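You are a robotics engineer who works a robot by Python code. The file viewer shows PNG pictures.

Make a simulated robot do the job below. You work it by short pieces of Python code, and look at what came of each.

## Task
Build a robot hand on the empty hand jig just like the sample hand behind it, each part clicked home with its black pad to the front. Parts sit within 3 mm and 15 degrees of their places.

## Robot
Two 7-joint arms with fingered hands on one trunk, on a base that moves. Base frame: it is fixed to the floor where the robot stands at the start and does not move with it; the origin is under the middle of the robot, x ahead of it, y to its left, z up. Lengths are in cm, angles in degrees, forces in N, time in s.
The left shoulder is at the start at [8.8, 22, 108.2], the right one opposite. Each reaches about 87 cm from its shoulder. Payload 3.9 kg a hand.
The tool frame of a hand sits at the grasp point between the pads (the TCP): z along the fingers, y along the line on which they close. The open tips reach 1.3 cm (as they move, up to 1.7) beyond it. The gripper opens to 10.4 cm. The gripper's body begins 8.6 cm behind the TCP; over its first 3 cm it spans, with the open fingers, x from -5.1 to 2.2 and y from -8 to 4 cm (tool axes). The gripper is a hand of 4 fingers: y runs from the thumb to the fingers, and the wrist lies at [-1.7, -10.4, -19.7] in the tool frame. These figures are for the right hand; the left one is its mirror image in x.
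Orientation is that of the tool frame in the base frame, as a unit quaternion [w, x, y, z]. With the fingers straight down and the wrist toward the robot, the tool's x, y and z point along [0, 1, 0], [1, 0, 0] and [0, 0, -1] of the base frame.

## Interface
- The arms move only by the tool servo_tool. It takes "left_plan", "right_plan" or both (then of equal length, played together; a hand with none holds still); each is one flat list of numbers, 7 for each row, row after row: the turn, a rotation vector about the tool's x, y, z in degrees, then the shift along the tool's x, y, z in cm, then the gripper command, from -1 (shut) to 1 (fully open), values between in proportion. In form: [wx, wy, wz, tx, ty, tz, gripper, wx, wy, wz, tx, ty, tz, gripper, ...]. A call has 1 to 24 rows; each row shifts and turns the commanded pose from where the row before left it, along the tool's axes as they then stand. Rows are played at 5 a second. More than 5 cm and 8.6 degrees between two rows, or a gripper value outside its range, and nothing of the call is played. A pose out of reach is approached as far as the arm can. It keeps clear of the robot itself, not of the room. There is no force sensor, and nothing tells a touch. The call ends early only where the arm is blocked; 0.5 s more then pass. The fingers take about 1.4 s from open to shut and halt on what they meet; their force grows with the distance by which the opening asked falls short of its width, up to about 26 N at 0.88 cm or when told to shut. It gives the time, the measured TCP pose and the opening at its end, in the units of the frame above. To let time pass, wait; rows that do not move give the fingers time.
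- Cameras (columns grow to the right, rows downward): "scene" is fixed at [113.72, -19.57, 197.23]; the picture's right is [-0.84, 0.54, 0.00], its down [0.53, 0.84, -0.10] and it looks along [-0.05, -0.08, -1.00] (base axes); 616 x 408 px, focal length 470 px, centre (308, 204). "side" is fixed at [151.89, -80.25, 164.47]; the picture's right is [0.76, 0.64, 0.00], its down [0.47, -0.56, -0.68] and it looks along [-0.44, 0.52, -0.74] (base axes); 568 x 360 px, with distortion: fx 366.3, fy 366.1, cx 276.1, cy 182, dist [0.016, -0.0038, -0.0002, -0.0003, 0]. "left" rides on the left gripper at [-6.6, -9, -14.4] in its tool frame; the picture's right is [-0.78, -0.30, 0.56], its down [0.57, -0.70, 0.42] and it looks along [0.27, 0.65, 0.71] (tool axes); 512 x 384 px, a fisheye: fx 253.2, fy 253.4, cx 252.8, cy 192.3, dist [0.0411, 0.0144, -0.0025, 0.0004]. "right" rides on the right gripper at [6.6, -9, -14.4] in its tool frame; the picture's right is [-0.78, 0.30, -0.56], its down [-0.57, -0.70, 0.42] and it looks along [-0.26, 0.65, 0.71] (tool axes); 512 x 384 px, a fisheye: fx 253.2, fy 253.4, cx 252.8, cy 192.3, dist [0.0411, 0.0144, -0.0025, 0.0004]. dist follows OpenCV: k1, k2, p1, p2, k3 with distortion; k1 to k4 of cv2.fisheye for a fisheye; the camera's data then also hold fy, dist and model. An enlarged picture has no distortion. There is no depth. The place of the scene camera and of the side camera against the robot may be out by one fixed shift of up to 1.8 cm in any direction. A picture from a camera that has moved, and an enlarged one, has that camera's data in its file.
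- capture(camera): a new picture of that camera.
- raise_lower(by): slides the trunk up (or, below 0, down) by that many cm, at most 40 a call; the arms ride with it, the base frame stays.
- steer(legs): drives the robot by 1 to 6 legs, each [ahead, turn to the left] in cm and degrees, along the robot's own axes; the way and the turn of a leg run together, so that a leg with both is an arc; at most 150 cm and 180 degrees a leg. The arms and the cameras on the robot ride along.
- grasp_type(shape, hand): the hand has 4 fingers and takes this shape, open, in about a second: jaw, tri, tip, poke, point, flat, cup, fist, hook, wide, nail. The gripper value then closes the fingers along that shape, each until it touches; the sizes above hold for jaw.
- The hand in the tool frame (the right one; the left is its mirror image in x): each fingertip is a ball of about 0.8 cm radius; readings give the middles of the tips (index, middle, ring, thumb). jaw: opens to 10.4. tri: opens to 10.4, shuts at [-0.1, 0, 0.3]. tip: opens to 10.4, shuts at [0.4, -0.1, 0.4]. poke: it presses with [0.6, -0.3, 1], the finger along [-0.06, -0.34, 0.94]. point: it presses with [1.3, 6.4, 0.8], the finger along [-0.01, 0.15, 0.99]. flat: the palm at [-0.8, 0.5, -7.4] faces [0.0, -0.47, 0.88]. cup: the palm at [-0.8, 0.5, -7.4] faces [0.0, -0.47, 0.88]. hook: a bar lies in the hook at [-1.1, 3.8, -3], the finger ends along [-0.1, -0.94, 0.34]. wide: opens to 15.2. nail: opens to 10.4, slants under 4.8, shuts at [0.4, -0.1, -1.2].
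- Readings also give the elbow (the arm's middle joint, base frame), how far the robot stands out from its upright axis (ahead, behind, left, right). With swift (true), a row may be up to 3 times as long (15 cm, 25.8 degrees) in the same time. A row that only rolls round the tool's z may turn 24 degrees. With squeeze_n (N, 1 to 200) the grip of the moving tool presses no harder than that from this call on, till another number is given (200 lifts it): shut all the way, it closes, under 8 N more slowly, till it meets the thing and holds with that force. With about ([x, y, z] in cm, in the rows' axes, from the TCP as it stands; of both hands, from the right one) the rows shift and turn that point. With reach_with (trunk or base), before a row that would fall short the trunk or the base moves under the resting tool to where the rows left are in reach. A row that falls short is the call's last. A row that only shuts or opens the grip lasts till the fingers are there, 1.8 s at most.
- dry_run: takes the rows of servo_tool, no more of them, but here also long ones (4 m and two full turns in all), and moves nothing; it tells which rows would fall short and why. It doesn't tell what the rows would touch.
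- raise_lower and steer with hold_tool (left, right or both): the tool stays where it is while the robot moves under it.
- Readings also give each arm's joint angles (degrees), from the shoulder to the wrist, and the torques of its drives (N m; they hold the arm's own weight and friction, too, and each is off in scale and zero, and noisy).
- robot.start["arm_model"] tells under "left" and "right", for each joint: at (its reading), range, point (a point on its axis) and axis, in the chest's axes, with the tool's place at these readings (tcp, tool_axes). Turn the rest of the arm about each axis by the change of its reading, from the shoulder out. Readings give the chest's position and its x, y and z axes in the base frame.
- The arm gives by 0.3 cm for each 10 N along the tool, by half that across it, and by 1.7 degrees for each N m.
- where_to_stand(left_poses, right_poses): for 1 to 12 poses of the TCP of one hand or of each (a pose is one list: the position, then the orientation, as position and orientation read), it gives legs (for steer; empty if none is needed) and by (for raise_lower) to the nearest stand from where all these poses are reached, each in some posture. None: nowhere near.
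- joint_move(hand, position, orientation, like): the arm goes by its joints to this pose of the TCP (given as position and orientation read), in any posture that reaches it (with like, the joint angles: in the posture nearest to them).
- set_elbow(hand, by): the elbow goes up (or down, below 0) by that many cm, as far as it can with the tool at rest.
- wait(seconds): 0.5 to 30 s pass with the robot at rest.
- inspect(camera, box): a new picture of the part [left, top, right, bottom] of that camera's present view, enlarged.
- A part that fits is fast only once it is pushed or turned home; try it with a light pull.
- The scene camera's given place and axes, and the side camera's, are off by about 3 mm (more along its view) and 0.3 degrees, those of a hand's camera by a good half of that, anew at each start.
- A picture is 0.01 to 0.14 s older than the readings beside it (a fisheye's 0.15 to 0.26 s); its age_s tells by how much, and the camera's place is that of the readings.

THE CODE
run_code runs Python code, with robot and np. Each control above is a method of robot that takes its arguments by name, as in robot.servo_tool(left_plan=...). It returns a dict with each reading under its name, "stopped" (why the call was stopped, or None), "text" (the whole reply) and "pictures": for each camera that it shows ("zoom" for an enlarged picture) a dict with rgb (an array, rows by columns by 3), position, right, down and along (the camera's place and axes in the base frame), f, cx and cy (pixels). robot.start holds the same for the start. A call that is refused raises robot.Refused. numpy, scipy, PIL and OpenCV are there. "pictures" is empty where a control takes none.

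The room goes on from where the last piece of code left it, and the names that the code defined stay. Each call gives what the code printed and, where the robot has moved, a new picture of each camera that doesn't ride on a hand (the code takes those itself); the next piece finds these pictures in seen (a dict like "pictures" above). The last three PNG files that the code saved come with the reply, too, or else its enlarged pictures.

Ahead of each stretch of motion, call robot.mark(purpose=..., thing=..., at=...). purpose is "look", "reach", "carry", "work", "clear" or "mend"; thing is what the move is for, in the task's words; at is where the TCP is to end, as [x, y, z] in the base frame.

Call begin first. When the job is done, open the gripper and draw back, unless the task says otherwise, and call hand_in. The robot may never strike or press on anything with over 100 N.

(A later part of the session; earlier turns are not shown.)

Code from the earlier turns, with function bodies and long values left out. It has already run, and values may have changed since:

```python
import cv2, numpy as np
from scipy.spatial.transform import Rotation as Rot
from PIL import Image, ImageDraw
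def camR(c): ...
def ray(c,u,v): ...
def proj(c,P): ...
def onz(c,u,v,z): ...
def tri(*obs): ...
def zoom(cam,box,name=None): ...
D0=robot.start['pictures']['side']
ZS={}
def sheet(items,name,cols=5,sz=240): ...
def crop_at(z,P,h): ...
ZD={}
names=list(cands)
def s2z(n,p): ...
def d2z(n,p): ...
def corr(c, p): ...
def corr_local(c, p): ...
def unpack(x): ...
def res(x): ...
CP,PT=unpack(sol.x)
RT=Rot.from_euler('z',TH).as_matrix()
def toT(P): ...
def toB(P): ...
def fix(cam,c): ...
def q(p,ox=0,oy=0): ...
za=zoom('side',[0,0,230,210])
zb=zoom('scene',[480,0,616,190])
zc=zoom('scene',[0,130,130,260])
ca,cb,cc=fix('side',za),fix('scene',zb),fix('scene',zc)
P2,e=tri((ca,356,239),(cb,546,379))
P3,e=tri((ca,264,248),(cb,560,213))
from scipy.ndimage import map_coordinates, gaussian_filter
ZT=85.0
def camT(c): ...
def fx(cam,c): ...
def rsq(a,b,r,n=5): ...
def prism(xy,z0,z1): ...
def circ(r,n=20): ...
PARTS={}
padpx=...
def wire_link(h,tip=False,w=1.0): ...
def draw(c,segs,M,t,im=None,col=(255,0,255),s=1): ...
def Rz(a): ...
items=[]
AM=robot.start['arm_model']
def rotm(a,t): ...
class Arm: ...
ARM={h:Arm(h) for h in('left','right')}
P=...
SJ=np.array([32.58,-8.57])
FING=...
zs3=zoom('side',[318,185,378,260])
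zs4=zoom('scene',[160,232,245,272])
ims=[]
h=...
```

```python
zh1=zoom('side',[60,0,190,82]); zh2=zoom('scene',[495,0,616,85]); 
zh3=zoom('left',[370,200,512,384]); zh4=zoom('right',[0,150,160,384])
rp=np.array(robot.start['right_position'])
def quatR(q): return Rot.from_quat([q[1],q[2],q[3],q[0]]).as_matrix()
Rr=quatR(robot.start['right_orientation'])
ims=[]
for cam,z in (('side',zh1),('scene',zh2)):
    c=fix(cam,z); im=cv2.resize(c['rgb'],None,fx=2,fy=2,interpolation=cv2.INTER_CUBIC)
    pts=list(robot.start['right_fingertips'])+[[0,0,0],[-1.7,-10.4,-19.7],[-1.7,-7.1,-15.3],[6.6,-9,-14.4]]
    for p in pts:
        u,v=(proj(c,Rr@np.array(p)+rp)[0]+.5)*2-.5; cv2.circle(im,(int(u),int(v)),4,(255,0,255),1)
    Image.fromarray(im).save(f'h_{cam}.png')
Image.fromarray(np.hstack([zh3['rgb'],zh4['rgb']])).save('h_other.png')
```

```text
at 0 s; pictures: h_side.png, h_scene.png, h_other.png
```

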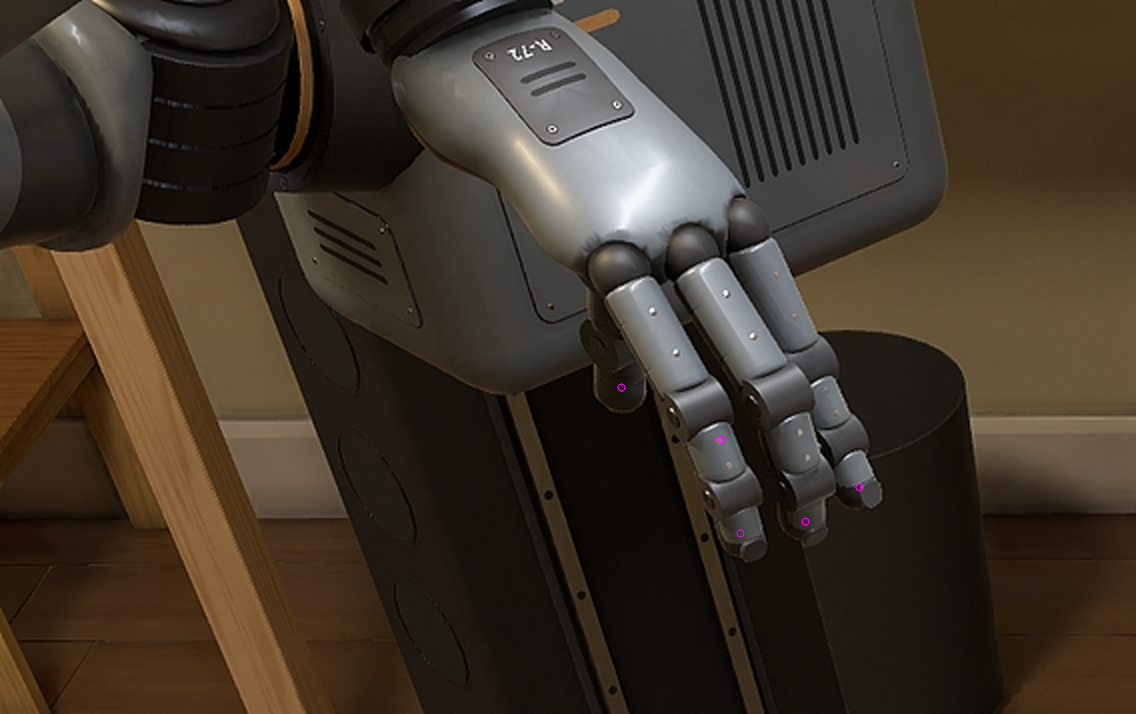

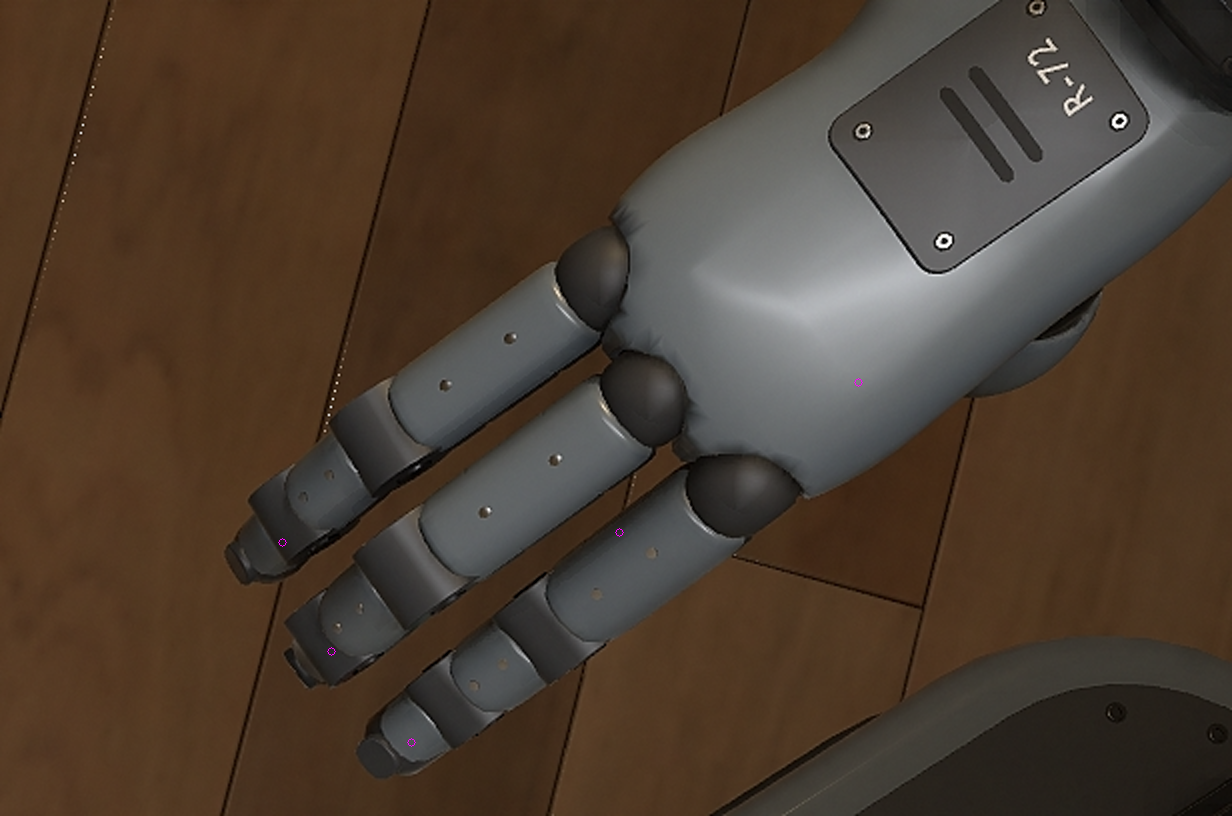

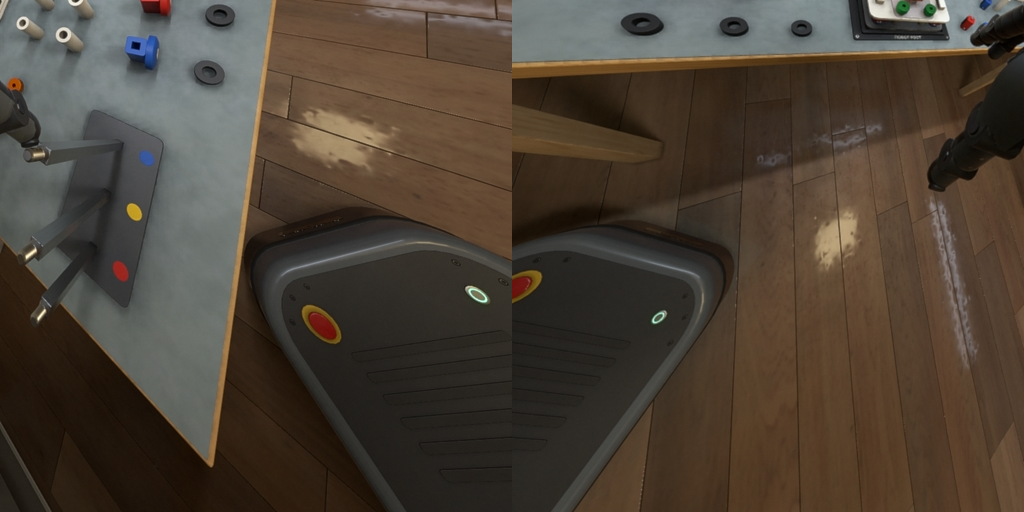

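```python
ch1,ch2=fix('side',zh1),fix('scene',zh2)
def h2(p): return ((p[0]+.5)/2-.5,(p[1]+.5)/2-.5)
for n,a,b in [('ring mcp',(618,272),(600,280)),('mid mcp',(694,255),(655,398)),('idx mcp',(742,228),(748,495)),('ring pip',(692,407),(388,440)),('ring dip',(728,498),(292,514)),('mid pip',(773,399),(418,570)),('mid dip',(803,490),(330,640)),('idx pip',(806,360),(558,632)),('idx dip',(840,437),(458,702)),
   ('plate1',(552,128),(863,131)),('plate2',(617,104),(944,241)),('plate3',(555,36),(1120,121)),('plate4',(489,56),(1037,7)),('idx nail',(870,493),(378,757))]:
    P,e=tri((ch1,*h2(a)),(ch2,*h2(b))); print(n,(P-rp)@Rr,np.round(e,2))
# chest front corner guesses
c=fix('side',zh1)
for p in [(510,393),(940,205)]:
    o,d=ray(c,*h2(p))
    for y in (-16,-14,14,16): print(p,y,o+d*(y-o[1])/d[1])
# signal posts
Lc=fix('left',zh3)
for a,b in [((30,155),(235,2))]: pass
for p in [(30,155),(26,254),(37,318)]:
    o,d=ray(Lc,*p)
    print([toT(o+d*(z-o[2])/d[2]) for z in (100,105,110)])
print([toT(onz(Lc,*p,85.8)) for p in [(120,148),(105,195),(92,247)]], toT(onz(Lc,212,466,85)))
Rc=fix('right',zh4); print('leg',toT(onz(Rc,148,150,0)),toT(onz(Rc,450,92,0)))
```

```text
ring mcp [-3.56  3.04 -8.2 ] [0.05 0.05]
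mid mcp [-1.12  3.51 -8.07] [0.03 0.03]
idx mcp [ 1.24  2.97 -7.94] [0.07 0.07]
ring pip [-3.67  5.61 -4.48] [0.13 0.13]
ring dip [-3.75  6.27 -1.57] [0.06 0.06]
mid pip [-1.25  6.43 -4.1 ] [0.09 0.09]
mid dip [-1.27  6.8  -1.01] [0.06 0.06]
idx pip [ 1.23  4.83 -4.  ] [0.07 0.07]
idx dip [ 1.19  5.76 -1.58] [0.05 0.05]
plate1 [ -2.82   0.09 -11.74] [0.02 0.02]
plate2 [ -0.39   0.09 -11.73] [0.01 0.01]
plate3 [ -0.38  -2.64 -13.15] [0. 0.]
plate4 [ -2.83  -2.55 -13.29] [0.01 0.01]
idx nail [1.18 6.75 0.11] [0.02 0.02]
(510, 393) -16 [ 18.96 -16.    95.11]
(510, 393) -14 [ 14.76 -14.    92.93]
(510, 393) 14 [-44.02  14.    62.55]
(510, 393) 16 [-48.22  16.    60.38]
(940, 205) -16 [ 55.81 -16.   114.31]
(940, 205) -14 [ 52.76 -14.   112.74]
(940, 205) 14 [10.07 14.   90.74]
(940, 205) 16 [ 7.02 16.   89.16]
[array([  6.85,  88.73, 100.  ]), array([  4.81,  87.29, 105.  ]), array([  2.76,  85.85, 110.  ])]
[array([  4.66,  94.8 , 100.  ]), array([  3.08,  92.07, 105.  ]), array([  1.5 ,  89.33, 110.  ])]
[array([  2.69,  97.22, 100.  ]), array([  1.53,  93.97, 105.  ]), array([  0.37,  90.72, 110.  ])]
[array([ 2.45, 86.17, 85.8 ]), array([ 2.72, 91.61, 85.8 ]), array([ 2.67, 96.94, 85.8 ])] [ -8.38 103.87  85.  ]
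leg [-3.11 97.6   0.  ] [ -2.82 -27.02   0.  ]
at 0 s; pictures: none, as the robot has not moved
```

```python
src='''
import numpy as np
from scipy.spatial.transform import Rotation as Rot
from scipy.optimize import minimize, least_squares
def caps(a,b,ra,rb,n):
    t=np.linspace(0,1,n)[:,None]; return np.c_[np.array(a)*(1-t)+np.array(b)*t, ra*(1-t)+rb*t]
def hand_spheres(h,w=3.6,shape='tip'):
    y=w/2+0.8
    S=[]
    # index
    S+= [caps([1.2,3.0,-8],[0.95,max(3.7,2.6+.42*y),-3.8],1.15,1.0,4),caps([0.95,max(3.7,2.6+.42*y),-3.8],[0.6,y+0.55,-1.2],1.0,.9,3),caps([.6,y+.55,-1.2],[.45,y,.35],.88,.82,3)]
    if shape=='tip':
        for x,ym in((-1.15,3.4),(-3.5,3.0)):
            S+=[caps([x,ym,-8.1],[x,2.8,-3.6],1.15,1.05,4),caps([x,2.8,-3.6],[x,0.2,-3.2],1.0,.9,3)]
    else:
        S+=[caps([-1.15,3.5,-8.1],[-1.15,3.9+.4*y,-3.6],1.15,1.0,4),caps([-1.15,3.9+.4*y,-3.6],[-1.15,y+.9,-.9],1,.9,3),caps([-1.15,y+.9,-.9],[-1.1,y,.4],.88,.82,3)]
        if shape=='tri': S+=[caps([-3.5,3,-8.1],[-3.5,2.8,-3.6],1.15,1.05,4),caps([-3.5,2.8,-3.6],[-3.5,.2,-3.2],1,.9,3)]
        else: S+=[caps([-3.55,3,-8.2],[-3.5,3.2+.4*y,-4],1.15,1.0,4),caps([-3.5,3.2+.4*y,-4],[-3.3,y+.7,-1.3],1,.9,3),caps([-3.3,y+.7,-1.3],[-3.2,y,0],.88,.82,3)]
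    # thumb
    S+=[caps([0.3,-3.5,-9.5],[0.3,-3.2-.3*y,-5.5],1.9,1.3,4),caps([.3,-3.2-.3*y,-5.5],[.3,-y-.8,-2],1.3,1.0,3),caps([.3,-y-.8,-2],[.3,-y,.25],1.0,.85,3)]
    # palm
    for x in(-3.3,-1.3,0.6): S+=[caps([x,1.8,-8.9],[x,-4.2,-11.8],1.7,2.0,4)]
    S+=[caps([-1.7,-5.5,-13.2],[-1.7,-10.4,-19.7],3.6,4.3,4)]
    S+=[np.array([[6.6,-9,-14.4,2.3],[3.5,-8.5,-15.5,2.0]])]
    S=np.vstack(S)
    if h=='left': S[:,0]*=-1
    return S
def sd_box(P,lo,hi):
    c=(np.array(lo)+hi)/2; e=(np.array(hi)-lo)/2; q=np.abs(P-c)-e
    return np.linalg.norm(np.maximum(q,0),axis=1)+np.minimum(q.max(1),0)
def sd_cyl(P,x,y,r,z1):
    q=np.c_[np.hypot(P[:,0]-x,P[:,1]-y)-r,P[:,2]-z1]
    return np.linalg.norm(np.maximum(q,0),axis=1)+np.minimum(q.max(1),0)
def sd_poly2(p,V):
    d=np.full(len(p),1e9); ins=np.ones(len(p),bool)
    for i in range(len(V)):
        a=V[i]; e=V[(i+1)%len(V)]-a; w=p-a; t=np.clip(w@e/(e@e),0,1)
        d=np.minimum(d,np.linalg.norm(w-t[:,None]*e,axis=1)); ins&=(e[0]*w[:,1]-e[1]*w[:,0])>=0
    return np.where(ins,-d,d)
def sd_prism(P,o,yaw,V,y0,y1):
    c,s=np.cos(yaw),np.sin(yaw); x=(P[:,0]-o[0])*c+(P[:,1]-o[1])*s; y=-(P[:,0]-o[0])*s+(P[:,1]-o[1])*c
    q=np.c_[sd_poly2(np.c_[x,P[:,2]],np.array(V,float)),np.abs(y-(y0+y1)/2)-(y1-y0)/2]
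    return np.linalg.norm(np.maximum(q,0),axis=1)+np.minimum(q.max(1),0)
CY=np.radians(-4.6)
OBST={
 'table':lambda P:sd_box(P,[-8.4,-31,76],[48,104,85]),
 'wall':lambda P:48.1-P[:,0],
 'card':lambda P:sd_prism(P,(9.5,-3.05),CY,[[-.2,85],[.6,85],[15.6,111.5],[15,112]],-.1,42.2),
 'cardrib':lambda P:sd_prism(P,(9.5,-3.05),CY,[[0,85],[18.5,85],[12,106]],5,36),
 'cardbase':lambda P:sd_prism(P,(9.5,-3.05),CY,[[0,84],[19.3,84],[19.3,85.5],[0,85.5]],-.2,42.2),
 'card2':lambda P:sd_prism(P,(27.3,58.7),0,[[-.2,85],[20,85],[15.6,112],[15,112]],0,43),
 'sample':lambda P:sd_box(P,[31.2,-13.6,85],[33.9,-3.6,107.8]),
 'samplethumb':lambda P:sd_box(P,[31.2,-4,85],[33.9,-0.2,98.6]),
 'samplebase':lambda P:sd_box(P,[29,-13.1,84],[36.2,-4,85.6]),
 'samplelabel':lambda P:sd_box(P,[29.1,-12,84],[29.8,-5.2,87.5]),
 'signal':lambda P:sd_cyl(P,40.3,14.3,2.7,90),
 'brown':lambda P:sd_cyl(P,22.4,-15.6,1.1,86.7),
 'tube1':lambda P:sd_cyl(P,5.2,12.44,1.05,91.3),
 'tube2':lambda P:sd_cyl(P,17.93,42.6,1.05,91.3),
 'gtube1':lambda P:sd_cyl(P,18.58,58.3,1.05,88.2),
 'gtube2':lambda P:sd_cyl(P,18.5,63.5,1.05,88.2),
 'tubes':lambda P:sd_box(P,[11,68,85],[20,76,93.2]),
 'signals':lambda P:sd_box(P,[0,64,85],[5.5,76,90.2]),
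 'ring':lambda P:sd_cyl(P,-4.06,59.45,1.4,86.3),
 'scrap':lambda P:sd_box(P,[23.4,41.3,85],[32.4,52.3,87.2]),
 'footplate':lambda P:sd_box(P,[-5.9,32.4,84],[7.1,52.7,86.5]),
 'foot':lambda P:sd_box(P,[-4,34.2,84],[5,50.7,93]),
 'fork':lambda P:sd_box(P,[-2.2,40,84],[2.8,44.6,97.5]),
 'posts':lambda P:sd_box(P,[0,83,85],[6,100,112]),
 'jig':lambda P:np.minimum(sd_box(P,[-3.6,-4.5,84],[3.6,4.5,87.4]),sd_cyl(P,0,0,1.9,89.7)),
}
'''
open('geo.py','w').write(src); exec(src)
OBST['palm']=lambda P:np.minimum(sd_box(P,[41.85,20.35,84],[44.55,30.4,93.5]),sd_box(P,[41.95,30,84],[44.5,33.6,87.7]))
def mkpart(n):
    p=PARTS[n]; x,y=p['xy']; t=p['top']; return lambda P:sd_cyl(P,x,y,1.25,t)
for n in PARTS: OBST[n]=mkpart(n)
def arm_spheres(h,q,st,HS):
    # st=(X,Y,heading,chest z) in the table frame
    p,R,P,A,F=ARM[h].fk(q,True)
    W0=P[4]+A[4]*((P[5]-P[4])@A[4])
    S=np.vstack([caps(P[1],P[3],6,5.5,5),caps(P[3],P[4],5.5,5.2,3),caps(P[4],W0,5.0,4.5,7),caps(W0,P[5],4.5,4.4,2),np.c_[HS[:,:3]@R.T+p,HS[:,3]]])
    B=Rz(st[2]); o=np.array([st[0],st[1],st[3]])
    S[:,:3]=S[:,:3]@B.T+o
    return S,B@p+o,B@R,P@B.T+o
def clear(S,skip=(),detail=False,only=None):
    d={}
    for k,f in OBST.items():
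        if k in skip or (only and k not in only): continue
        v=f(S[:,:3])-S[:,3]; i=v.argmin(); d[k]=(v[i],i)
    if detail: return sorted([(round(float(v),2),k,int(i)) for k,(v,i) in d.items()])[:4]
    return np.array([v for v,i in d.values()])
def toolR(psi,pitch=0,roll=0):
    # psi: heading of tool +y; pitch>0 leans the wrist down toward -y; roll about the closing line
    R=Rz(psi)@np.array([[0,1,0],[1,0,0],[0,0,-1.]])
    return R@Rot.from_euler('x',-pitch,degrees=True).as_matrix()@Rot.from_euler('y',roll,degrees=True).as_matrix()
print(toolR(0,20), toolR(0,0,20))
def ik(h,p,R,st,q0,iters=60,bias=None):
    a=ARM[h]; B=Rz(st[2]); pl=B.T@(np.array(p)-[st[0],st[1],st[3]]); Rl=B.T@R; q=np.array(q0,float)
    for it in range(iters):
        pp,RR,P,A,F=a.fk(q,True)
        e=np.r_[pl-pp,20*Rot.from_matrix(Rl@RR.T).as_rotvec()]
        if np.linalg.norm(e)<0.02: return q,True
        J=np.vstack([np.cross(A,pp-P).T,20*A.T])
        for k in range(3):
            dq=np.degrees(J.T@np.linalg.solve(J@J.T+0.5*np.eye(6),e)); m=np.abs(dq).max()
            if m>20: dq*=20/m
            hit=((q+dq<a.rng[:,0]+2)&(dq<0))|((q+dq>a.rng[:,1]-2)&(dq>0))
            if not hit.any(): break
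            J[:,hit]=0
        q=np.clip(q+dq,a.rng[:,0]+2,a.rng[:,1]-2)
    return q,False
rng=np.random.default_rng(0)
def iks(h,p,R,st,n=25):
    out=[]
    for i in range(n):
        a=ARM[h]; q0=rng.uniform(a.rng[:,0],a.rng[:,1]); q0[:4]=[rng.uniform(0,130),rng.uniform(10,110),rng.uniform(-80,40),rng.uniform(30,120)]
        q,ok=ik(h,p,R,st,q0,40)
        if ok: out.append(q)
    return out
import time
t0=time.time()
for h in('left','right'):
  HS=hand_spheres(h,4.0,'tri')
  for st in [(-22,15,0,125),(-22,15,0,135),(-22,15,0,145),(-17,15,0,135),(-17,15,0,145)]:
    best=[]
    for pitch in (8,):
      for roll in (-30,0,30):
        for q in iks(h,[43.2,25.4,91.3],toolR(0,pitch,roll),st,10):
            S,_,_,P=arm_spheres(h,q,st,HS); c=clear(S,only=('card','cardrib','card2')); best.append((round(c.min(),1),pitch,roll,q.round(),P[3]))
    best.sort(key=lambda b:-b[0]); print(h,st,len(best),best[:1])
print(time.time()-t0)
```

```text
[[ 0.    0.94  0.34]
 [ 1.    0.    0.  ]
 [ 0.    0.34 -0.94]] [[ 0.    1.    0.  ]
 [ 0.94  0.    0.34]
 [ 0.34  0.   -0.94]]
left (-22, 15, 0, 125) 21 [(np.float64(0.3), 8, -30, array([  75.,   60., -110.,   88.,  -27.,  -10.,  166.]), array([  9.07,  55.69, 125.01]))]
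left (-22, 15, 0, 135) 24 [(np.float64(0.3), 8, -30, array([  29.,   38.,  -41.,   66., -111.,   22., -164.]), array([  1.56,  52.  , 115.65]))]
left (-22, 15, 0, 145) 26 [(np.float64(0.7), 8, 30, array([  62.,    8.,  -92.,   36., -159.,   58., -108.]), array([ 11.54,  33.89, 131.1 ]))]
left (-17, 15, 0, 135) 21 [(np.float64(0.7), 8, 30, array([  86.,   22., -115.,   73., -137.,   69.,  -91.]), array([ 20.9 ,  37.49, 133.49]))]
left (-17, 15, 0, 145) 17 [(np.float64(0.7), 8, 30, array([  62.,   16.,  -96.,   55., -161.,   68., -101.]), array([ 17.09,  37.83, 131.74]))]
right (-22, 15, 0, 125) 22 [(np.float64(-0.6), 8, 30, array([  78.,   30.,  -90.,   72., -140.,   29.,  -79.]), array([ 15.25, -12.01, 122.18]))]
right (-22, 15, 0, 135) 16 [(np.float64(-0.9), 8, 0, array([  86.,    1., -114.,   42., -121.,   41.,  -90.]), array([ 13.96,   2.32, 130.72]))]
right (-22, 15, 0, 145) 8 [(np.float64(0.1), 8, 30, array([  63.,   -3., -104.,   18., -153.,    3.,  -65.]), array([  9.67,   1.49, 130.24]))]
right (-17, 15, 0, 135) 19 [(np.float64(-0.5), 8, -30, array([  72.,  -17.,  -78.,   22., -162.,   74., -115.]), array([ 13.23,   9.12, 124.73]))]
right (-17, 15, 0, 145) 18 [(np.float64(-0.9), 8, 0, array([  72.,   -7., -116.,   32., -134.,   40.,  -82.]), array([ 15.56,   4.29, 133.64]))]
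6.081592798233032
at 0 s; pictures: none, as the robot has not moved
```

```python
c=fx('side',zh1)
for u in (300,1050):
    F_=onz(c,*h2((u,517)),0); o,d=ray(c,*h2((u,421))); t=(F_[1]+1.5-o[1])/d[1]; print('far skirting',F_,o+d*t)
zw=zoom('scene',[20,205,90,252]); c=fx('scene',zw)
col=zw['rgb'][:,300:306].mean((1,2))
g=np.abs(np.gradient(gaussian_filter(col,1)))
for v in range(2,400):
    if g[v]>0.6 and g[v]==g[max(0,v-4):v+5].max(): print(v,round(g[v],1),[onz(c,303,v,z)[0].round(2) for z in (0,8,9,10)])
```

```text
far skirting [-138.48  242.06    0.  ] [-135.56  243.56    9.42]
far skirting [-63.18 241.07   0.  ] [-61.63 242.57   9.44]
186 1.5 [np.float64(45.86), np.float64(45.07), np.float64(44.97), np.float64(44.87)]
197 1.5 [np.float64(46.36), np.float64(45.55), np.float64(45.45), np.float64(45.35)]
208 11.2 [np.float64(46.86), np.float64(46.03), np.float64(45.93), np.float64(45.83)]
228 4.2 [np.float64(47.77), np.float64(46.91), np.float64(46.8), np.float64(46.69)]
247 2.5 [np.float64(48.64), np.float64(47.74), np.float64(47.63), np.float64(47.52)]
253 2.5 [np.float64(48.91), np.float64(48.0), np.float64(47.89), np.float64(47.77)]
263 1.5 [np.float64(49.37), np.float64(48.44), np.float64(48.32), np.float64(48.21)]
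at 0 s; pictures: 094_zoom.png
```

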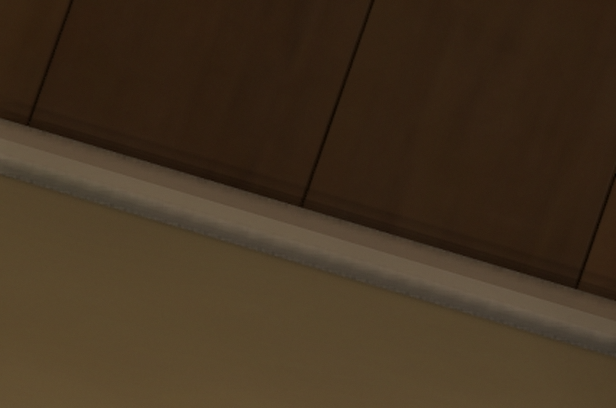

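```python
OBST['wall']=lambda P:48.2-P[:,0]
def body_clear(S,st,na=17):
    # arm (from the forearm on) against own chest
    B=Rz(st[2]); L=(S[5:,:3]-[st[0],st[1],st[3]])@B
    return (sd_box(L,[-10,-16,-18],[11,16,10])-S[5:,3]).min()
def best_grasp(h,p,psi,sts,skip,w=3.4,shape='tip',dpsi=3,pitch=(-3,3),roll=(-60,60),ntry=8,free=None,cap=3.0,dp=(0,0,0),verbose=False,seeds=None):
    HS=hand_spheres(h,w,shape); a=ARM[h]; out=[]
    keys=[k for k in OBST if k not in skip and k!='table']
    for tr in range(ntry):
        st0=np.array(sts[tr%len(sts)],float)
        r0=rng.uniform(*roll); p0=rng.uniform(*pitch)
        qs=iks(h,p,toolR(psi,p0,r0),st0,3)
        if not qs: continue
        q0=max(qs,key=lambda q:clear(arm_spheres(h,q,st0,HS)[0],skip=skip+('table',)).min())
        def un(x):
            st=st0.copy()
            if free: st=st0+x[14:18]*10
            return x[:7]*30,x[7]*10,x[8]*10,x[9]*30,x[10:13],x[13],st
        cache={}
        def ev(x):
            k=x.tobytes()
            if k not in cache:
                q,dy,pi,ro,d,c,st=un(x); S,pp,RR,P=arm_spheres(h,q,st,HS)
                eq=np.r_[pp-p-d,10*Rot.from_matrix(RR@toolR(psi+dy,pi,ro).T).as_rotvec()]
                cl=np.array([(OBST[k_](S[:,:3])-S[:,3]).min() for k_ in keys]+[body_clear(S,st)-1])
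                far=np.linalg.norm(S[:,:3]-pp,axis=1)>4.5
                tb=OBST['table'](S[:,:3])-S[:,3]
                cache[k]=(eq,np.r_[cl-c,tb[far].min()-c,tb.min()-0.05])
            return cache[k]
        x0=np.r_[q0/30,0,p0/10,r0/30,0,0,0,-1,np.zeros(4 if free else 0)]
        bd=[((lo+8)/30,(hi-8)/30) for lo,hi in a.rng]+[(-dpsi/10,dpsi/10),(pitch[0]/10,pitch[1]/10),(roll[0]/30,roll[1]/30)]+[(-d,d) for d in dp]+[(-10,cap)]
        bd[3]=(20/30,135/30)
        if free: bd+=[((lo-s)/10,(hi-s)/10) for (lo,hi),s in zip(free,st0)]
        x0=np.clip(x0,[b[0] for b in bd],[b[1] for b in bd])
        r=minimize(lambda x:-x[13]+0.15*x[9]**2+0.1*x[8]**2+0.1*x[7]**2,x0,method='SLSQP',bounds=bd,constraints=[{'type':'eq','fun':lambda x:ev(x)[0]},{'type':'ineq','fun':lambda x:ev(x)[1]}],options=dict(maxiter=40,ftol=1e-3))
        if np.abs(ev(r.x)[0]).max()<0.05 and ev(r.x)[1].min()>-0.05:
            q,dy,pi,ro,d,c,st=un(r.x); S,pp,RR,P=arm_spheres(h,q,st,HS)
            out.append(dict(c=round(c,2),psi=round(psi+dy,1),pitch=round(pi,1),roll=round(ro,1),p=pp,st=st,q=q.round(),elbow=P[3].round(),near=clear(S,skip=skip+('table',),detail=True),f=r.fun))
    out.sort(key=lambda o:o['f']); return out
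def show(o): print({k:v for k,v in o.items() if k!='f'})
t0=time.time()
FREE=[(-35,-20),(0,40),(-1,1),(110,148)]
for h in ('left','right'):
    o=best_grasp(h,np.array([43.2,25.4,91.3]),0,[(-24,15,0,130)],('palm',),w=3.8,shape='tri',dpsi=2,pitch=(0,14),roll=(-75,75),free=FREE,dp=(0,1.5,0.6),ntry=6)
    print(h); [show(x) for x in o[:3]]
print(time.time()-t0)
```

```text
left
{'c': np.float64(0.06), 'psi': np.float64(2.0), 'pitch': np.float64(14.0), 'roll': np.float64(25.7), 'p': array([43.2 , 25.23, 90.7 ]), 'st': array([-22.11,  14.99,  -0.73, 130.22]), 'q': array([ 102.,   12., -138.,   69., -118.,   54.,  -78.]), 'elbow': array([ 15.,  30., 135.]), 'near': [(0.06, 'card', 16), (0.06, 'wall', 30), (1.0, 'cardrib', 16), (5.8, 'signal', 49)]}
{'c': np.float64(0.05), 'psi': np.float64(2.0), 'pitch': np.float64(14.0), 'roll': np.float64(26.6), 'p': array([43.2 , 26.69, 90.7 ]), 'st': array([-20.  ,  21.76,  -1.  , 139.15]), 'q': array([  87.,   -2., -139.,   48., -117.,   57.,  -80.]), 'elbow': array([ 16.,  33., 134.]), 'near': [(0.05, 'card', 16), (0.05, 'wall', 30), (0.92, 'cardrib', 16), (4.99, 'g_b', 53)]}
{'c': np.float64(-0.44), 'psi': np.float64(2.0), 'pitch': np.float64(7.8), 'roll': np.float64(-19.4), 'p': array([43.2 , 25.54, 90.7 ]), 'st': array([-26.06,  11.94,   0.24, 131.04]), 'q': array([  81.,   45., -112.,   67., -131.,   10.,  -86.]), 'elbow': array([  9.,  46., 131.]), 'near': [(-0.44, 'card', 16), (-0.44, 'wall', 30), (1.6, 'cardrib', 16), (6.07, 'g_b', 52)]}
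right
{'c': np.float64(-0.12), 'psi': np.float64(-2.0), 'pitch': np.float64(12.3), 'roll': np.float64(16.8), 'p': array([43.2 , 24.61, 90.7 ]), 'st': array([-20.9 ,  13.42,   1.  , 136.38]), 'q': array([  74.,   13.,  -99.,   57., -156.,   39.,  -66.]), 'elbow': array([ 16.,  -5., 128.]), 'near': [(-0.13, 'card', 16), (-0.12, 'wall', 30), (1.06, 'cardrib', 16), (3.82, 'signal', 43)]}
{'c': np.float64(-0.16), 'psi': np.float64(-2.0), 'pitch': np.float64(11.7), 'roll': np.float64(15.2), 'p': array([43.2, 23.9, 90.7]), 'st': array([-22.34,   5.76,   0.4 , 129.31]), 'q': array([ 100.,   -8., -135.,   42., -105.,   27.,  -66.]), 'elbow': array([ 12.,  -2., 130.]), 'near': [(-0.16, 'card', 16), (-0.16, 'wall', 30), (1.32, 'cardrib', 16), (3.43, 'signal', 43)]}
{'c': np.float64(-3.08), 'psi': np.float64(-1.0), 'pitch': np.float64(10.1), 'roll': np.float64(0.3), 'p': array([43.2 , 26.32, 91.9 ]), 'st': array([-28.57,  40.  ,   1.  , 147.25]), 'q': array([ 40.,  -0., -13.,  20., -34., -16.,  58.]), 'elbow': array([ -0.,  22., 127.]), 'near': [(-3.08, 'card', 14), (-2.8, 'cardrib', 14), (-0.25, 'wall', 30), (5.59, 'g_b', 53)]}
21.697307586669922
at 0 s; pictures: none, as the robot has not moved
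```

```python
t0=time.time()
FREE=[(-35,-20),(0,45),(-1,1),(110,148)]
for rr in [(-85,-65),(-65,-45)]:
  for pit in (14,20):
    o=best_grasp('left',np.array([43.2,26.5,91.5]),0,[(-24,25,0,125)],('palm',),w=3.8,shape='tri',dpsi=2,pitch=(0,pit),roll=rr,free=FREE,dp=(0,1.5,0.6),ntry=4)
    print(rr,pit); [show(x) for x in o[:2]]
print(time.time()-t0)
```

```text
(-85, -65) 14
{'c': np.float64(-0.58), 'psi': np.float64(2.0), 'pitch': np.float64(14.0), 'roll': np.float64(-65.0), 'p': array([43.2 , 26.52, 91.49]), 'st': array([-26.43,  22.56,   0.69, 125.99]), 'q': array([ 52.,  41., -81.,  72.,  68.,  20.,  66.]), 'elbow': array([  4.,  59., 113.]), 'near': [(-0.58, 'wall', 30), (0.65, 'y_c', 57), (0.77, 'card', 13), (3.14, 'tube2', 13)]}
{'c': np.float64(-0.58), 'psi': np.float64(2.0), 'pitch': np.float64(14.0), 'roll': np.float64(-65.0), 'p': array([43.2 , 26.51, 91.51]), 'st': array([-25.49,  24.05,   0.22, 128.57]), 'q': array([ 25.,  -5.,  10.,  68.,  67., -47., -15.]), 'elbow': array([ -3.,  43., 104.]), 'near': [(-0.58, 'fork', 6), (-0.58, 'wall', 30), (-0.01, 'card', 12), (0.67, 'y_c', 57)]}
(-85, -65) 20
{'c': np.float64(-0.52), 'psi': np.float64(2.0), 'pitch': np.float64(16.0), 'roll': np.float64(-65.0), 'p': array([43.2 , 27.22, 91.13]), 'st': array([-27.37,  23.63,   0.5 , 126.83]), 'q': array([  56.,   35.,  -74.,   48., -156.,  -28.,  -70.]), 'elbow': array([  5.,  57., 115.]), 'near': [(-0.52, 'wall', 30), (0.31, 'y_c', 57), (3.1, 'scrap', 68), (3.76, 'g_b', 49)]}
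{'c': np.float64(-0.52), 'psi': np.float64(2.0), 'pitch': np.float64(16.0), 'roll': np.float64(-65.0), 'p': array([43.2, 27.1, 91.5]), 'st': array([-26.74,  24.62,   0.15, 126.67]), 'q': array([ 31.,  24., -29.,  69., 108., -22., -13.]), 'elbow': array([ -2.,  56., 105.]), 'near': [(-0.52, 'wall', 30), (0.61, 'y_c', 57), (3.07, 'card', 13), (3.47, 'scrap', 68)]}
(-65, -45) 14
{'c': np.float64(-0.29), 'psi': np.float64(2.0), 'pitch': np.float64(14.0), 'roll': np.float64(-45.0), 'p': array([43.2 , 26.87, 91.35]), 'st': array([-23.77,  22.28,  -1.  , 133.98]), 'q': array([ 50.,  43., -74.,  74., 156.,   7., -35.]), 'elbow': array([  7.,  59., 122.]), 'near': [(-0.29, 'card', 13), (-0.29, 'wall', 30), (3.05, 'cardrib', 70), (4.27, 'y_c', 56)]}
{'c': np.float64(-0.29), 'psi': np.float64(2.0), 'pitch': np.float64(14.0), 'roll': np.float64(-45.0), 'p': array([43.2 , 26.51, 91.53]), 'st': array([-28.25,  23.82,   0.99, 122.44]), 'q': array([  74.,   44.,  -90.,   69., -156.,    2.,  -62.]), 'elbow': array([  6.,  59., 120.]), 'near': [(-0.29, 'wall', 30), (1.95, 'card', 13), (3.1, 'cardrib', 70), (4.44, 'y_c', 56)]}
(-65, -45) 20
{'c': np.float64(0.03), 'psi': np.float64(2.0), 'pitch': np.float64(20.0), 'roll': np.float64(-45.0), 'p': array([43.2 , 26.52, 91.54]), 'st': array([-29.65,  23.09,   0.87, 121.31]), 'q': array([  67.,   45.,  -79.,   68., -156.,    1.,  -74.]), 'elbow': array([  4.,  59., 116.]), 'near': [(0.03, 'wall', 30), (1.55, 'cardrib', 70), (2.07, 'card', 16), (4.08, 'y_c', 56)]}
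{'c': np.float64(0.03), 'psi': np.float64(2.0), 'pitch': np.float64(20.0), 'roll': np.float64(-45.0), 'p': array([43.2 , 26.77, 91.33]), 'st': array([-23.09,  23.72,  -0.19, 130.11]), 'q': array([ 49.,  45., -71.,  83., 156.,  12., -40.]), 'elbow': array([  6.,  61., 118.]), 'near': [(0.03, 'wall', 30), (0.05, 'card', 14), (1.48, 'cardrib', 70), (3.87, 'y_c', 56)]}
10.89437222480774
at 0 s; pictures: none, as the robot has not moved
```

```python
def show(o): print('  c=%.2f psi=%.0f pitch=%.0f roll=%.0f'%(o['c'],o['psi'],o['pitch'],o['roll']),'p',o['p'].round(1),'st',o['st'].round(),'q',o['q'],'el',o['elbow'],o['near'][:3])
t0=time.time()
FREE=[(-35,-22),(0,45),(-.1,.1),(110,148)]
for rr in [(-65,-45)]:
  for pit,dps in ((3,3),(6,8),(8,12)):
    o=best_grasp('left',np.array([43.2,25.4,91.5]),0,[(-24,25,0,125)],('palm',),w=3.8,shape='tip',dpsi=dps,pitch=(0,pit),roll=rr,free=FREE,dp=(0,0,0.5),ntry=3)
    print(rr,pit); [show(x) for x in o[:1]]
def gz(n):
    p=PARTS[n]; body=p['h'] if not p['tip'] else p['top']-ZT-0.85
    return max(0.95,body-0.9)
def gp(n): p=PARTS[n]; return np.r_[p['xy'],ZT+gz(n)+0.35]
for n,h,psis,rr in [('y_c','left',[-43,47],(-60,10)),('g_b','left',[-43,47,-133],(-70,10)),('y_b','right',[122,32,-58],(-60,60)),('y_b','left',[32,-58],(-60,60)),('o_c','right',[-4,86],(-60,70)),('o_a','right',[108,18,-72],(-50,50)),('o_b','right',[85,-5],(-50,50)),('b_a','right',[-41,49,139],(-50,60))]:
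    for psi in psis:
        o=best_grasp(h,gp(n),psi,[(-24,25,0,125),(-24,10,0,140)] if h=='left' else [(-24,5,0,125),(-24,15,0,140)],(n,'palm'),dpsi=5,roll=rr,free=FREE,ntry=4)
        print(n,h,psi); [show(x) for x in o[:1]]
print(time.time()-t0)
```

```text
(-65, -45) 3
  c=0.56 psi=3 pitch=3 roll=-45 p [43.2 25.4 91.5] st [-26.  23.   0. 126.] q [  55.   43.  -76.   65.  -68.    8. -161.] el [  6.  59. 116.] [(0.56, 'wall', 20), (2.27, 'card', 16), (4.99, 'y_c', 52)]
(-65, -45) 6
  c=0.95 psi=8 pitch=6 roll=-45 p [43.2 25.4 91. ] st [-26.  22.  -0. 130.] q [ 47.  39. -76.  65. -26.  -5. 152.] el [  3.  57. 116.] [(0.95, 'card', 16), (0.95, 'wall', 20), (3.58, 'cardrib', 16)]
(-65, -45) 8
  c=1.19 psi=10 pitch=8 roll=-50 p [43.2 25.4 91. ] st [-27.  22.   0. 126.] q [  36.   32.  -41.   64. -105.   15. -152.] el [ -0.  56. 107.] [(1.19, 'card', 16), (1.19, 'wall', 23), (3.39, 'y_c', 52)]
y_c left -43
  c=2.81 psi=-48 pitch=3 roll=-1 p [39.8 37.5 88.7] st [-23.  11.  -0. 144.] q [ 52.  40. -83.  44. 140. -29. -73.] el [  8.  47. 132.] [(2.81, 'card', 67), (2.81, 'wall', 34), (4.1, 'g_b', 26)]
y_c left 47
  c=2.58 psi=44 pitch=-3 roll=10 p [39.8 37.5 88.7] st [-23.  22.  -0. 125.] q [ 103.   25. -136.   64.  -81.   57.  -82.] el [ 14.  44. 133.] [(2.58, 'card', 16), (2.58, 'g_b', 50), (3.04, 'wall', 17)]
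g_b left -43
  c=1.49 psi=-48 pitch=-3 roll=-9 p [36.5 31.5 86.3] st [-27.  23.  -0. 126.] q [ 66.  44. -90.  59. -54.  34. 140.] el [  7.  58. 120.] [(1.49, 'cardrib', 67), (1.49, 'y_c', 40), (2.07, 'cardbase', 50)]
g_b left 47
  c=-3.31 psi=45 pitch=2 roll=-33 p [36.5 31.5 86.3] st [-29.  24.   0. 120.] q [ 49.  44. -75.  99.   8. -70. 139.] el [  1.  61. 107.] [(-3.31, 'card', 65), (-3.31, 'cardrib', 65), (0.86, 'y_c', 20)]
g_b left -133
  c=0.88 psi=-128 pitch=-1 roll=4 p [36.5 31.5 86.3] st [-23.  30.  -0. 125.] q [ 63.  22. -59.  54. 101. -81. -94.] el [ 12.  55. 115.] [(0.88, 'wall', 16), (0.88, 'y_c', 46), (0.9, 'card', 11)]
y_b right 122
y_b right 32
  c=0.88 psi=27 pitch=1 roll=-21 p [42.1  3.8 86.3] st [-22.  12.   0. 141.] q [  71.   19. -112.   51. -144.   31. -115.] el [ 14. -11. 132.] [(0.88, 'card', 12), (0.88, 'cardrib', 67), (0.88, 'samplethumb', 63)]
y_b right -58
  c=3.00 psi=-62 pitch=3 roll=6 p [42.1  3.8 86.3] st [-22.  17.   0. 129.] q [  96.   15. -139.   57.  -86.   56.  -49.] el [ 16.  -2. 131.] [(3.0, 'card', 11), (3.0, 'samplethumb', 52), (3.0, 'wall', 20)]
y_b left 32
y_b left -58
  c=-1.78 psi=-63 pitch=2 roll=15 p [42.1  3.8 86.3] st [-22.   0.  -0. 145.] q [ 51. -15.  54.  20.  -2. -33. -92.] el [  8.  14. 128.] [(-1.78, 'card', 11), (1.53, 'cardrib', 67), (1.67, 'wall', 37)]
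o_c right -4
  c=1.24 psi=1 pitch=3 roll=54 p [42.4 -9.2 88.1] st [-23.  13.  -0. 138.] q [ 31.  20.   3.  40.  90. -53. -29.] el [  3. -18. 116.] [(1.24, 'sample', 67), (1.24, 'wall', 20), (2.87, 'o_a', 52)]
o_c right 86
  c=2.52 psi=91 pitch=3 roll=-17 p [42.4 -9.2 88.1] st [-22.   0.  -0. 122.] q [ 105.   33. -139.   68. -152.  -34. -123.] el [ 15. -26. 132.] [(2.52, 'sample', 62), (2.52, 'wall', 40), (4.43, 'samplethumb', 17)]
o_a right 108
  c=1.81 psi=103 pitch=2 roll=-11 p [ 41.6 -22.7  86.3] st [-22.   4.  -0. 124.] q [ 57.  47. -77.  35. -42.  73.  54.] el [  9. -33. 116.] [(1.81, 'o_b', 22), (1.81, 'wall', 16), (6.98, 'sample', 20)]
o_a right 18
  c=2.21 psi=13 pitch=3 roll=-2 p [ 41.6 -22.7  86.3] st [-29.  14.   0. 127.] q [ 34.  44. -32.  65.  54. -43.  -1.] el [ -4. -25. 111.] [(2.21, 'sample', 67), (2.21, 'wall', 34), (3.2, 'o_b', 47)]
o_a right -72
  c=1.45 psi=-67 pitch=-3 roll=30 p [ 41.6 -22.7  86.3] st [-24.  14.  -0. 140.] q [  45.   48.  -73.   55. -155.   37.  -47.] el [  3. -25. 127.] [(1.45, 'sample', 16), (1.78, 'o_b', 47), (3.47, 'g_a', 52)]
o_b right 85
  c=1.66 psi=88 pitch=3 roll=13 p [ 36.3 -18.   86.3] st [-22.   3.   0. 124.] q [ 88.  -0. 139.  64. 100.  95.  45.] el [ 15. -14. 121.] [(1.66, 'sample', 20), (1.66, 'samplebase', 26), (1.92, 'wall', 16)]
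o_b right -5
  c=2.19 psi=-2 pitch=3 roll=2 p [ 36.3 -18.   86.3] st [-26.  22.  -0. 137.] q [ 13.  31. -12.  70.  31. -40.   7.] el [ -9. -14. 114.] [(2.19, 'o_a', 37), (2.19, 'sample', 67), (3.57, 'g_a', 40)]
b_a right -41
  c=0.10 psi=-36 pitch=3 roll=28 p [24.6 -9.8 86.3] st [-23.   5.   0. 126.] q [-25. -10. -21. 118. -27. -52.  55.] el [-25. -10.  99.] [(0.1, 'brown', 39), (0.1, 'card', 67), (1.23, 'samplelabel', 23)]
b_a right 49
  c=2.09 psi=46 pitch=2 roll=-18 p [24.6 -9.8 86.3] st [-23.  13.   0. 140.] q [   2.   50.  -34.   92. -134.   25.  152.] el [-12. -31. 120.] [(2.09, 'brown', 49), (2.09, 'cardbase', 23), (2.09, 'sample', 37)]
b_a right 139
  c=1.91 psi=134 pitch=1 roll=-21 p [24.6 -9.8 86.3] st [-22.   8.   0. 127.] q [  65.   68. -105.   87.  -30.   51.   30.] el [  5. -37. 125.] [(1.91, 'sample', 63), (1.97, 'samplebase', 50), (1.99, 'samplelabel', 49)]
71.35845732688904
at 0 s; pictures: none, as the robot has not moved
```

```python
def margin(h,q): a=ARM[h]; return min((q-a.rng[:,0]).min(),(a.rng[:,1]-q).min())
def sweep(h,p,st,q0,psis,roll=0):
    # follow a yaw sweep with joint-centring in the null space
    out=[]; q=np.array(q0,float)
    for psi in psis:
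        q,ok=ikn(h,p,toolR(psi,0,roll),st,q)
        if not ok: break
        out.append((psi,q.copy()))
    return out
def ikn(h,p,R,st,q0,elbow_z=None,n=4,gain=1.0):
    a=ARM[h]; q,ok=ik(h,p,R,st,q0)
    for k in range(n):
        if not ok: break
        pp,RR,P,A,F=a.fk(q,True); J=np.vstack([np.cross(A,pp-P).T,20*A.T]); nv=np.linalg.svd(J)[2][-1]
        def cost(q): 
            u=(2*q-a.rng.sum(1))/(a.rng[:,1]-a.rng[:,0]); return (u**8).sum()
        s=min((-4,-2,0,2,4),key=lambda s:cost(q+s*nv))
        if s==0: break
        q2,ok2=ik(h,p,R,st,q+s*nv)
        if ok2: q=q2
    return q,ok
t0=time.time()
for st in [(-24,15,0,125),(-24,15,0,138),(-32,15,0,125),(-32,15,0,138)]:
  for h in ('right','left'):
    HS=hand_spheres(h)
    line=[]
    for psi in (-180,-135,-90,-45,0,45,90,135):
        qs=iks(h,[0,0,102],toolR(psi),st,10)
        qs=[q for q in qs if body_clear(arm_spheres(h,q,st,HS)[0],st)>0 and clear(arm_spheres(h,q,st,HS)[0]).min()>0]
        if qs:
            q=max(qs,key=lambda q:margin(h,q)); line.append(f'{psi}:{margin(h,q):.0f}')
            if psi in(-180,): line.append(str(q.round()))
        else: line.append(f'{psi}:--')
    print(st,h,' '.join(line))
print(time.time()-t0)
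```

```text
(-24, 15, 0, 125) right -180:8 [ 124.   68. -139.  133.  -43.   65.   45.] -135:11 -90:4 -45:-- 0:-- 45:-- 90:-- 135:10
(-24, 15, 0, 125) left -180:28 [ 79.  11. -76.  88. -65.  87.  89.] -135:20 -90:18 -45:-- 0:-- 45:20 90:18 135:14
(-24, 15, 0, 138) right -180:24 [ 47.  65. -77. 120. -84.  87.  62.] -135:5 -90:16 -45:-- 0:-- 45:-- 90:11 135:17
(-24, 15, 0, 138) left -180:31 [ 64.   8. -79. 101.  98. -84. -79.] -135:39 -90:28 -45:15 0:-- 45:9 90:10 135:16
(-32, 15, 0, 125) right -180:10 [ 55.  65. -60. 115. -69. 105.  63.] -135:11 -90:6 -45:-- 0:-- 45:-- 90:13 135:24
(-32, 15, 0, 125) left -180:25 [ 86.  13. -81.  75. -57.  90.  75.] -135:49 -90:19 -45:11 0:12 45:23 90:11 135:--
(-32, 15, 0, 138) right -180:6 [  30.   52.  -50.  126.   93. -109. -104.] -135:26 -90:11 -45:12 0:-- 45:8 90:21 135:33
(-32, 15, 0, 138) left -180:29 [ 78.   6. -93.  65. -60.  81.  65.] -135:44 -90:17 -45:18 0:26 45:3 90:6 135:14
11.361942768096924
at 0 s; pictures: none, as the robot has not moved
```

```python
t0=time.time()
FREE=[(-42,-21),(20.9,21.1),(-.1,.1),(112,148)]
for n,h,psis,rr,sk in [('y_c','left',[-43],(-60,10),('palm',)),('g_b','left',[-43],(-70,10),('palm','y_c')),('y_b','right',[-58],(-40,40),('o_c',)),('o_c','right',[-4,86],(-60,70),('o_a',)),('o_a','right',[108,-72],(-50,50),()),('o_b','right',[85,-5],(-50,50),('o_a',)),('b_a','right',[49,139],(-50,60),('y_a',)),('y_a','right',[-28,152],(-30,30),()),('g_a','right',[-43],(-30,30),('o_b','y_a')),('r_a','right',[34],(-30,30),('y_a',)),
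   ('b_d','left',[-5],(-30,30),()),('r_c','left',[-84],(-30,30),()),('g_d','left',[-122],(-30,30),()),('r_d','left',[15],(-30,30),('b_d','r_c')),('y_d','left',[-115],(-30,30),('b_d','r_c')),('b_c','left',[-126],(-30,30),()),('r_b','left',[-120],(-30,30),()),('b_b','left',[-108],(-30,30),('r_b','b_c','g_c'))]:
    for psi in psis:
        o=best_grasp(h,gp(n),psi,[(-24,21,0,125),(-24,21,0,140)],(n,)+sk,dpsi=4,roll=rr,free=FREE,ntry=4)
        print(n,h,psi); [show(x) for x in o[:1]]
print(time.time()-t0)
r=robot.dry_run(right_plan=[0,0,0,0,0,-10,1, 0,0,90,0,0,0,1])
print(r)
```

```text
y_c left -43
  c=2.77 psi=-47 pitch=3 roll=-2 p [39.8 37.5 88.7] st [-24.  21.   0. 139.] q [  79.   29. -133.   48. -153.  -22.  -92.] el [ 13.  49. 135.] [(2.77, 'card', 67), (2.77, 'wall', 34), (4.14, 'g_b', 26)]
g_b left -43
  c=2.04 psi=-47 pitch=-3 roll=-12 p [36.5 31.5 86.3] st [-21.  21.  -0. 139.] q [  25.    0.   18.   52. -149.   67.  117.] el [  1.  43. 114.] [(2.04, 'cardbase', 50), (2.04, 'cardrib', 67), (2.45, 'card', 67)]
y_b right -58
  c=2.99 psi=-62 pitch=3 roll=6 p [42.1  3.8 86.3] st [-21.  21.   0. 128.] q [  92.   29. -124.   67. -105.   62.  -47.] el [ 17.  -4. 130.] [(2.99, 'card', 11), (2.99, 'samplethumb', 52), (2.99, 'wall', 20)]
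o_c right -4
  c=-1.45 psi=-8 pitch=-3 roll=-28 p [42.4 -9.2 88.1] st [-21.  21.   0. 112.] q [ 57.  63. -65. 104.  37. -86.  54.] el [  7. -22. 108.] [(-1.45, 'card', 11), (-1.45, 'sample', 65), (0.3, 'samplethumb', 14)]
o_c right 86
o_a right 108
o_a right -72
  c=1.39 psi=-68 pitch=-3 roll=30 p [ 41.6 -22.7  86.3] st [-23.  21.   0. 128.] q [ 13.  49. -29.  83.   9. -53. 116.] el [ -7. -22. 109.] [(1.39, 'sample', 16), (1.79, 'o_b', 47), (3.32, 'g_a', 52)]
o_b right 85
  c=1.66 psi=88 pitch=3 roll=13 p [ 36.3 -18.   86.3] st [-21.  21.   0. 118.] q [ 61.  53. -82.  20. -40.  98.  70.] el [ 10. -18. 112.] [(1.66, 'sample', 20), (1.66, 'samplebase', 26), (1.89, 'wall', 16)]
o_b right -5
  c=2.61 psi=-1 pitch=3 roll=15 p [ 36.3 -18.   86.3] st [-22.  21.  -0. 138.] q [  63.   61. -120.   74.  115.   12.   15.] el [  6. -22. 134.] [(2.61, 'sample', 67), (3.19, 'g_a', 40), (3.71, 'samplebase', 50)]
b_a right 49
  c=2.09 psi=46 pitch=2 roll=-18 p [24.6 -9.8 86.3] st [-26.  21.   0. 131.] q [  46.   82.  -87.   95. -101.    5.  158.] el [ -7. -28. 129.] [(2.09, 'brown', 49), (2.09, 'cardbase', 23), (2.09, 'sample', 37)]
b_a right 139
  c=1.81 psi=135 pitch=1 roll=-21 p [24.6 -9.8 86.3] st [-24.  21.   0. 140.] q [ 44.  52. -92.  44. -31.  70.   7.] el [  2. -20. 127.] [(1.81, 'sample', 63), (1.94, 'samplebase', 50), (1.94, 'samplelabel', 49)]
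y_a right -28
  c=2.08 psi=-24 pitch=-1 roll=3 p [ 23.4 -20.8  86.3] st [-21.  21.   0. 131.] q [  45.   93. -104.  111.   -5.  -32.  129.] el [ -6. -29. 133.] [(2.08, 'brown', 50), (2.45, 'r_a', 40), (3.71, 'g_a', 20)]
y_a right 152
  c=2.41 psi=148 pitch=3 roll=-2 p [ 23.4 -20.8  86.3] st [-21.  21.   0. 130.] q [ 33.  56. -43.  46. -89. 104.  19.] el [  2. -23. 118.] [(2.41, 'brown', 37), (2.41, 'r_a', 23), (3.42, 'g_a', 46)]
g_a right -43
  c=3.00 psi=-41 pitch=1 roll=14 p [ 31.7 -24.9  87.1] st [-26.  21.   0. 124.] q [  9.  73. -33. 100.  29. -48.  89.] el [-14. -28. 114.] [(3.0, 'sample', 67), (6.35, 'o_a', 25), (8.12, 'brown', 47)]
r_a right 34
  c=3.00 psi=34 pitch=-0 roll=-0 p [ 18.3 -23.7  86.3] st [-42.  21.   0. 120.] q [ 22.  60. -13.  59. -88.  62. 123.] el [-23. -25. 107.] [(4.19, 'brown', 22), (7.04, 'g_a', 37), (9.8, 'b_a', 20)]
b_d left -5
  c=1.20 psi=-9 pitch=3 roll=1 p [18.5 47.5 86.3] st [-25.  21.  -0. 139.] q [ -9.  55. -45. 105.  -8. -32.  63.] el [-19.  66. 121.] [(1.2, 'scrap', 23), (1.36, 'fork', 14), (1.61, 'y_d', 46)]
r_c left -84
  c=2.26 psi=-88 pitch=2 roll=16 p [11.6 52.9 86.3] st [-22.  21.   0. 125.] q [-44.  87.   8. 130. 112. -36. -92.] el [-20.  72. 125.] [(2.26, 'foot', 17), (2.26, 'y_d', 22), (2.84, 'footplate', 22)]
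g_d left -122
  c=1.12 psi=-126 pitch=2 roll=13 p [ 4.6 56.5 86.3] st [-21.  21.  -0. 124.] q [ -4. 112. -54. 112. -33.  54.  17.] el [-12.  71. 132.] [(1.12, 'foot', 37), (1.12, 'footplate', 25), (2.17, 'signals', 44)]
r_d left 15
  c=1.29 psi=11 pitch=2 roll=3 p [18.  55.8 87. ] st [-25.  21.   0. 141.] q [-20.  -3.   4. 102.  -4. -45.   1.] el [-25.  42. 113.] [(1.28, 'gtube1', 26), (3.04, 'gtube2', 39), (3.36, 'scrap', 23)]
y_d left -115
  c=2.17 psi=-111 pitch=3 roll=15 p [11.9 45.4 87.4] st [-32.  21.  -0. 138.] q [ 14.  57. -46.  74. -67.  59.  50.] el [-16.  66. 122.] [(2.17, 'foot', 18), (2.17, 'tube2', 40), (2.6, 'footplate', 25)]
b_c left -126
  c=1.11 psi=-130 pitch=3 roll=30 p [ 5.1 17.7 87.8] st [-33.  21.   0. 130.] q [ 30.  48. -65. 120.  74. -43. -80.] el [-11.  62. 113.] [(1.11, 'tube1', 37), (1.27, 'foot', 67), (3.25, 'g_c', 20)]
r_b left -120
  c=2.62 psi=-124 pitch=0 roll=-3 p [-2.  27.  88.3] st [-23.  21.  -0. 125.] q [  89.   60. -129.  129.  -59.   22.   98.] el [  9.  61. 130.] [(2.62, 'b_b', 25), (2.62, 'foot', 44), (2.62, 'footplate', 50)]
b_b left -108
  c=3.00 psi=-108 pitch=0 roll=0 p [-2.6 20.6 86.7] st [-29.  21.   0. 140.] q [  83.   23. -128.  101. -156.    0. -138.] el [  9.  45. 137.] [(4.8, 'tube1', 36), (6.54, 'foot', 67), (7.8, 'footplate', 47)]
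76.45267295837402
{'stopped': None, 'text': 'every row is in reach\nright fingertips at the last pose, as now bent (base frame): [[55.9, -32.0, 118.9], [53.6, -32.1, 118.8], [51.2, -32.0, 119.2], [54.7, -20.1, 119.1]]', 'every row is in reach': '', 'right fingertips at the last pose, as now bent (base frame)': [[55.9, -32.0, 118.9], [53.6, -32.1, 118.8], [51.2, -32.0, 119.2], [54.7, -20.1, 119.1]], 'pictures': {}}
at 0 s; pictures: scene, side
```

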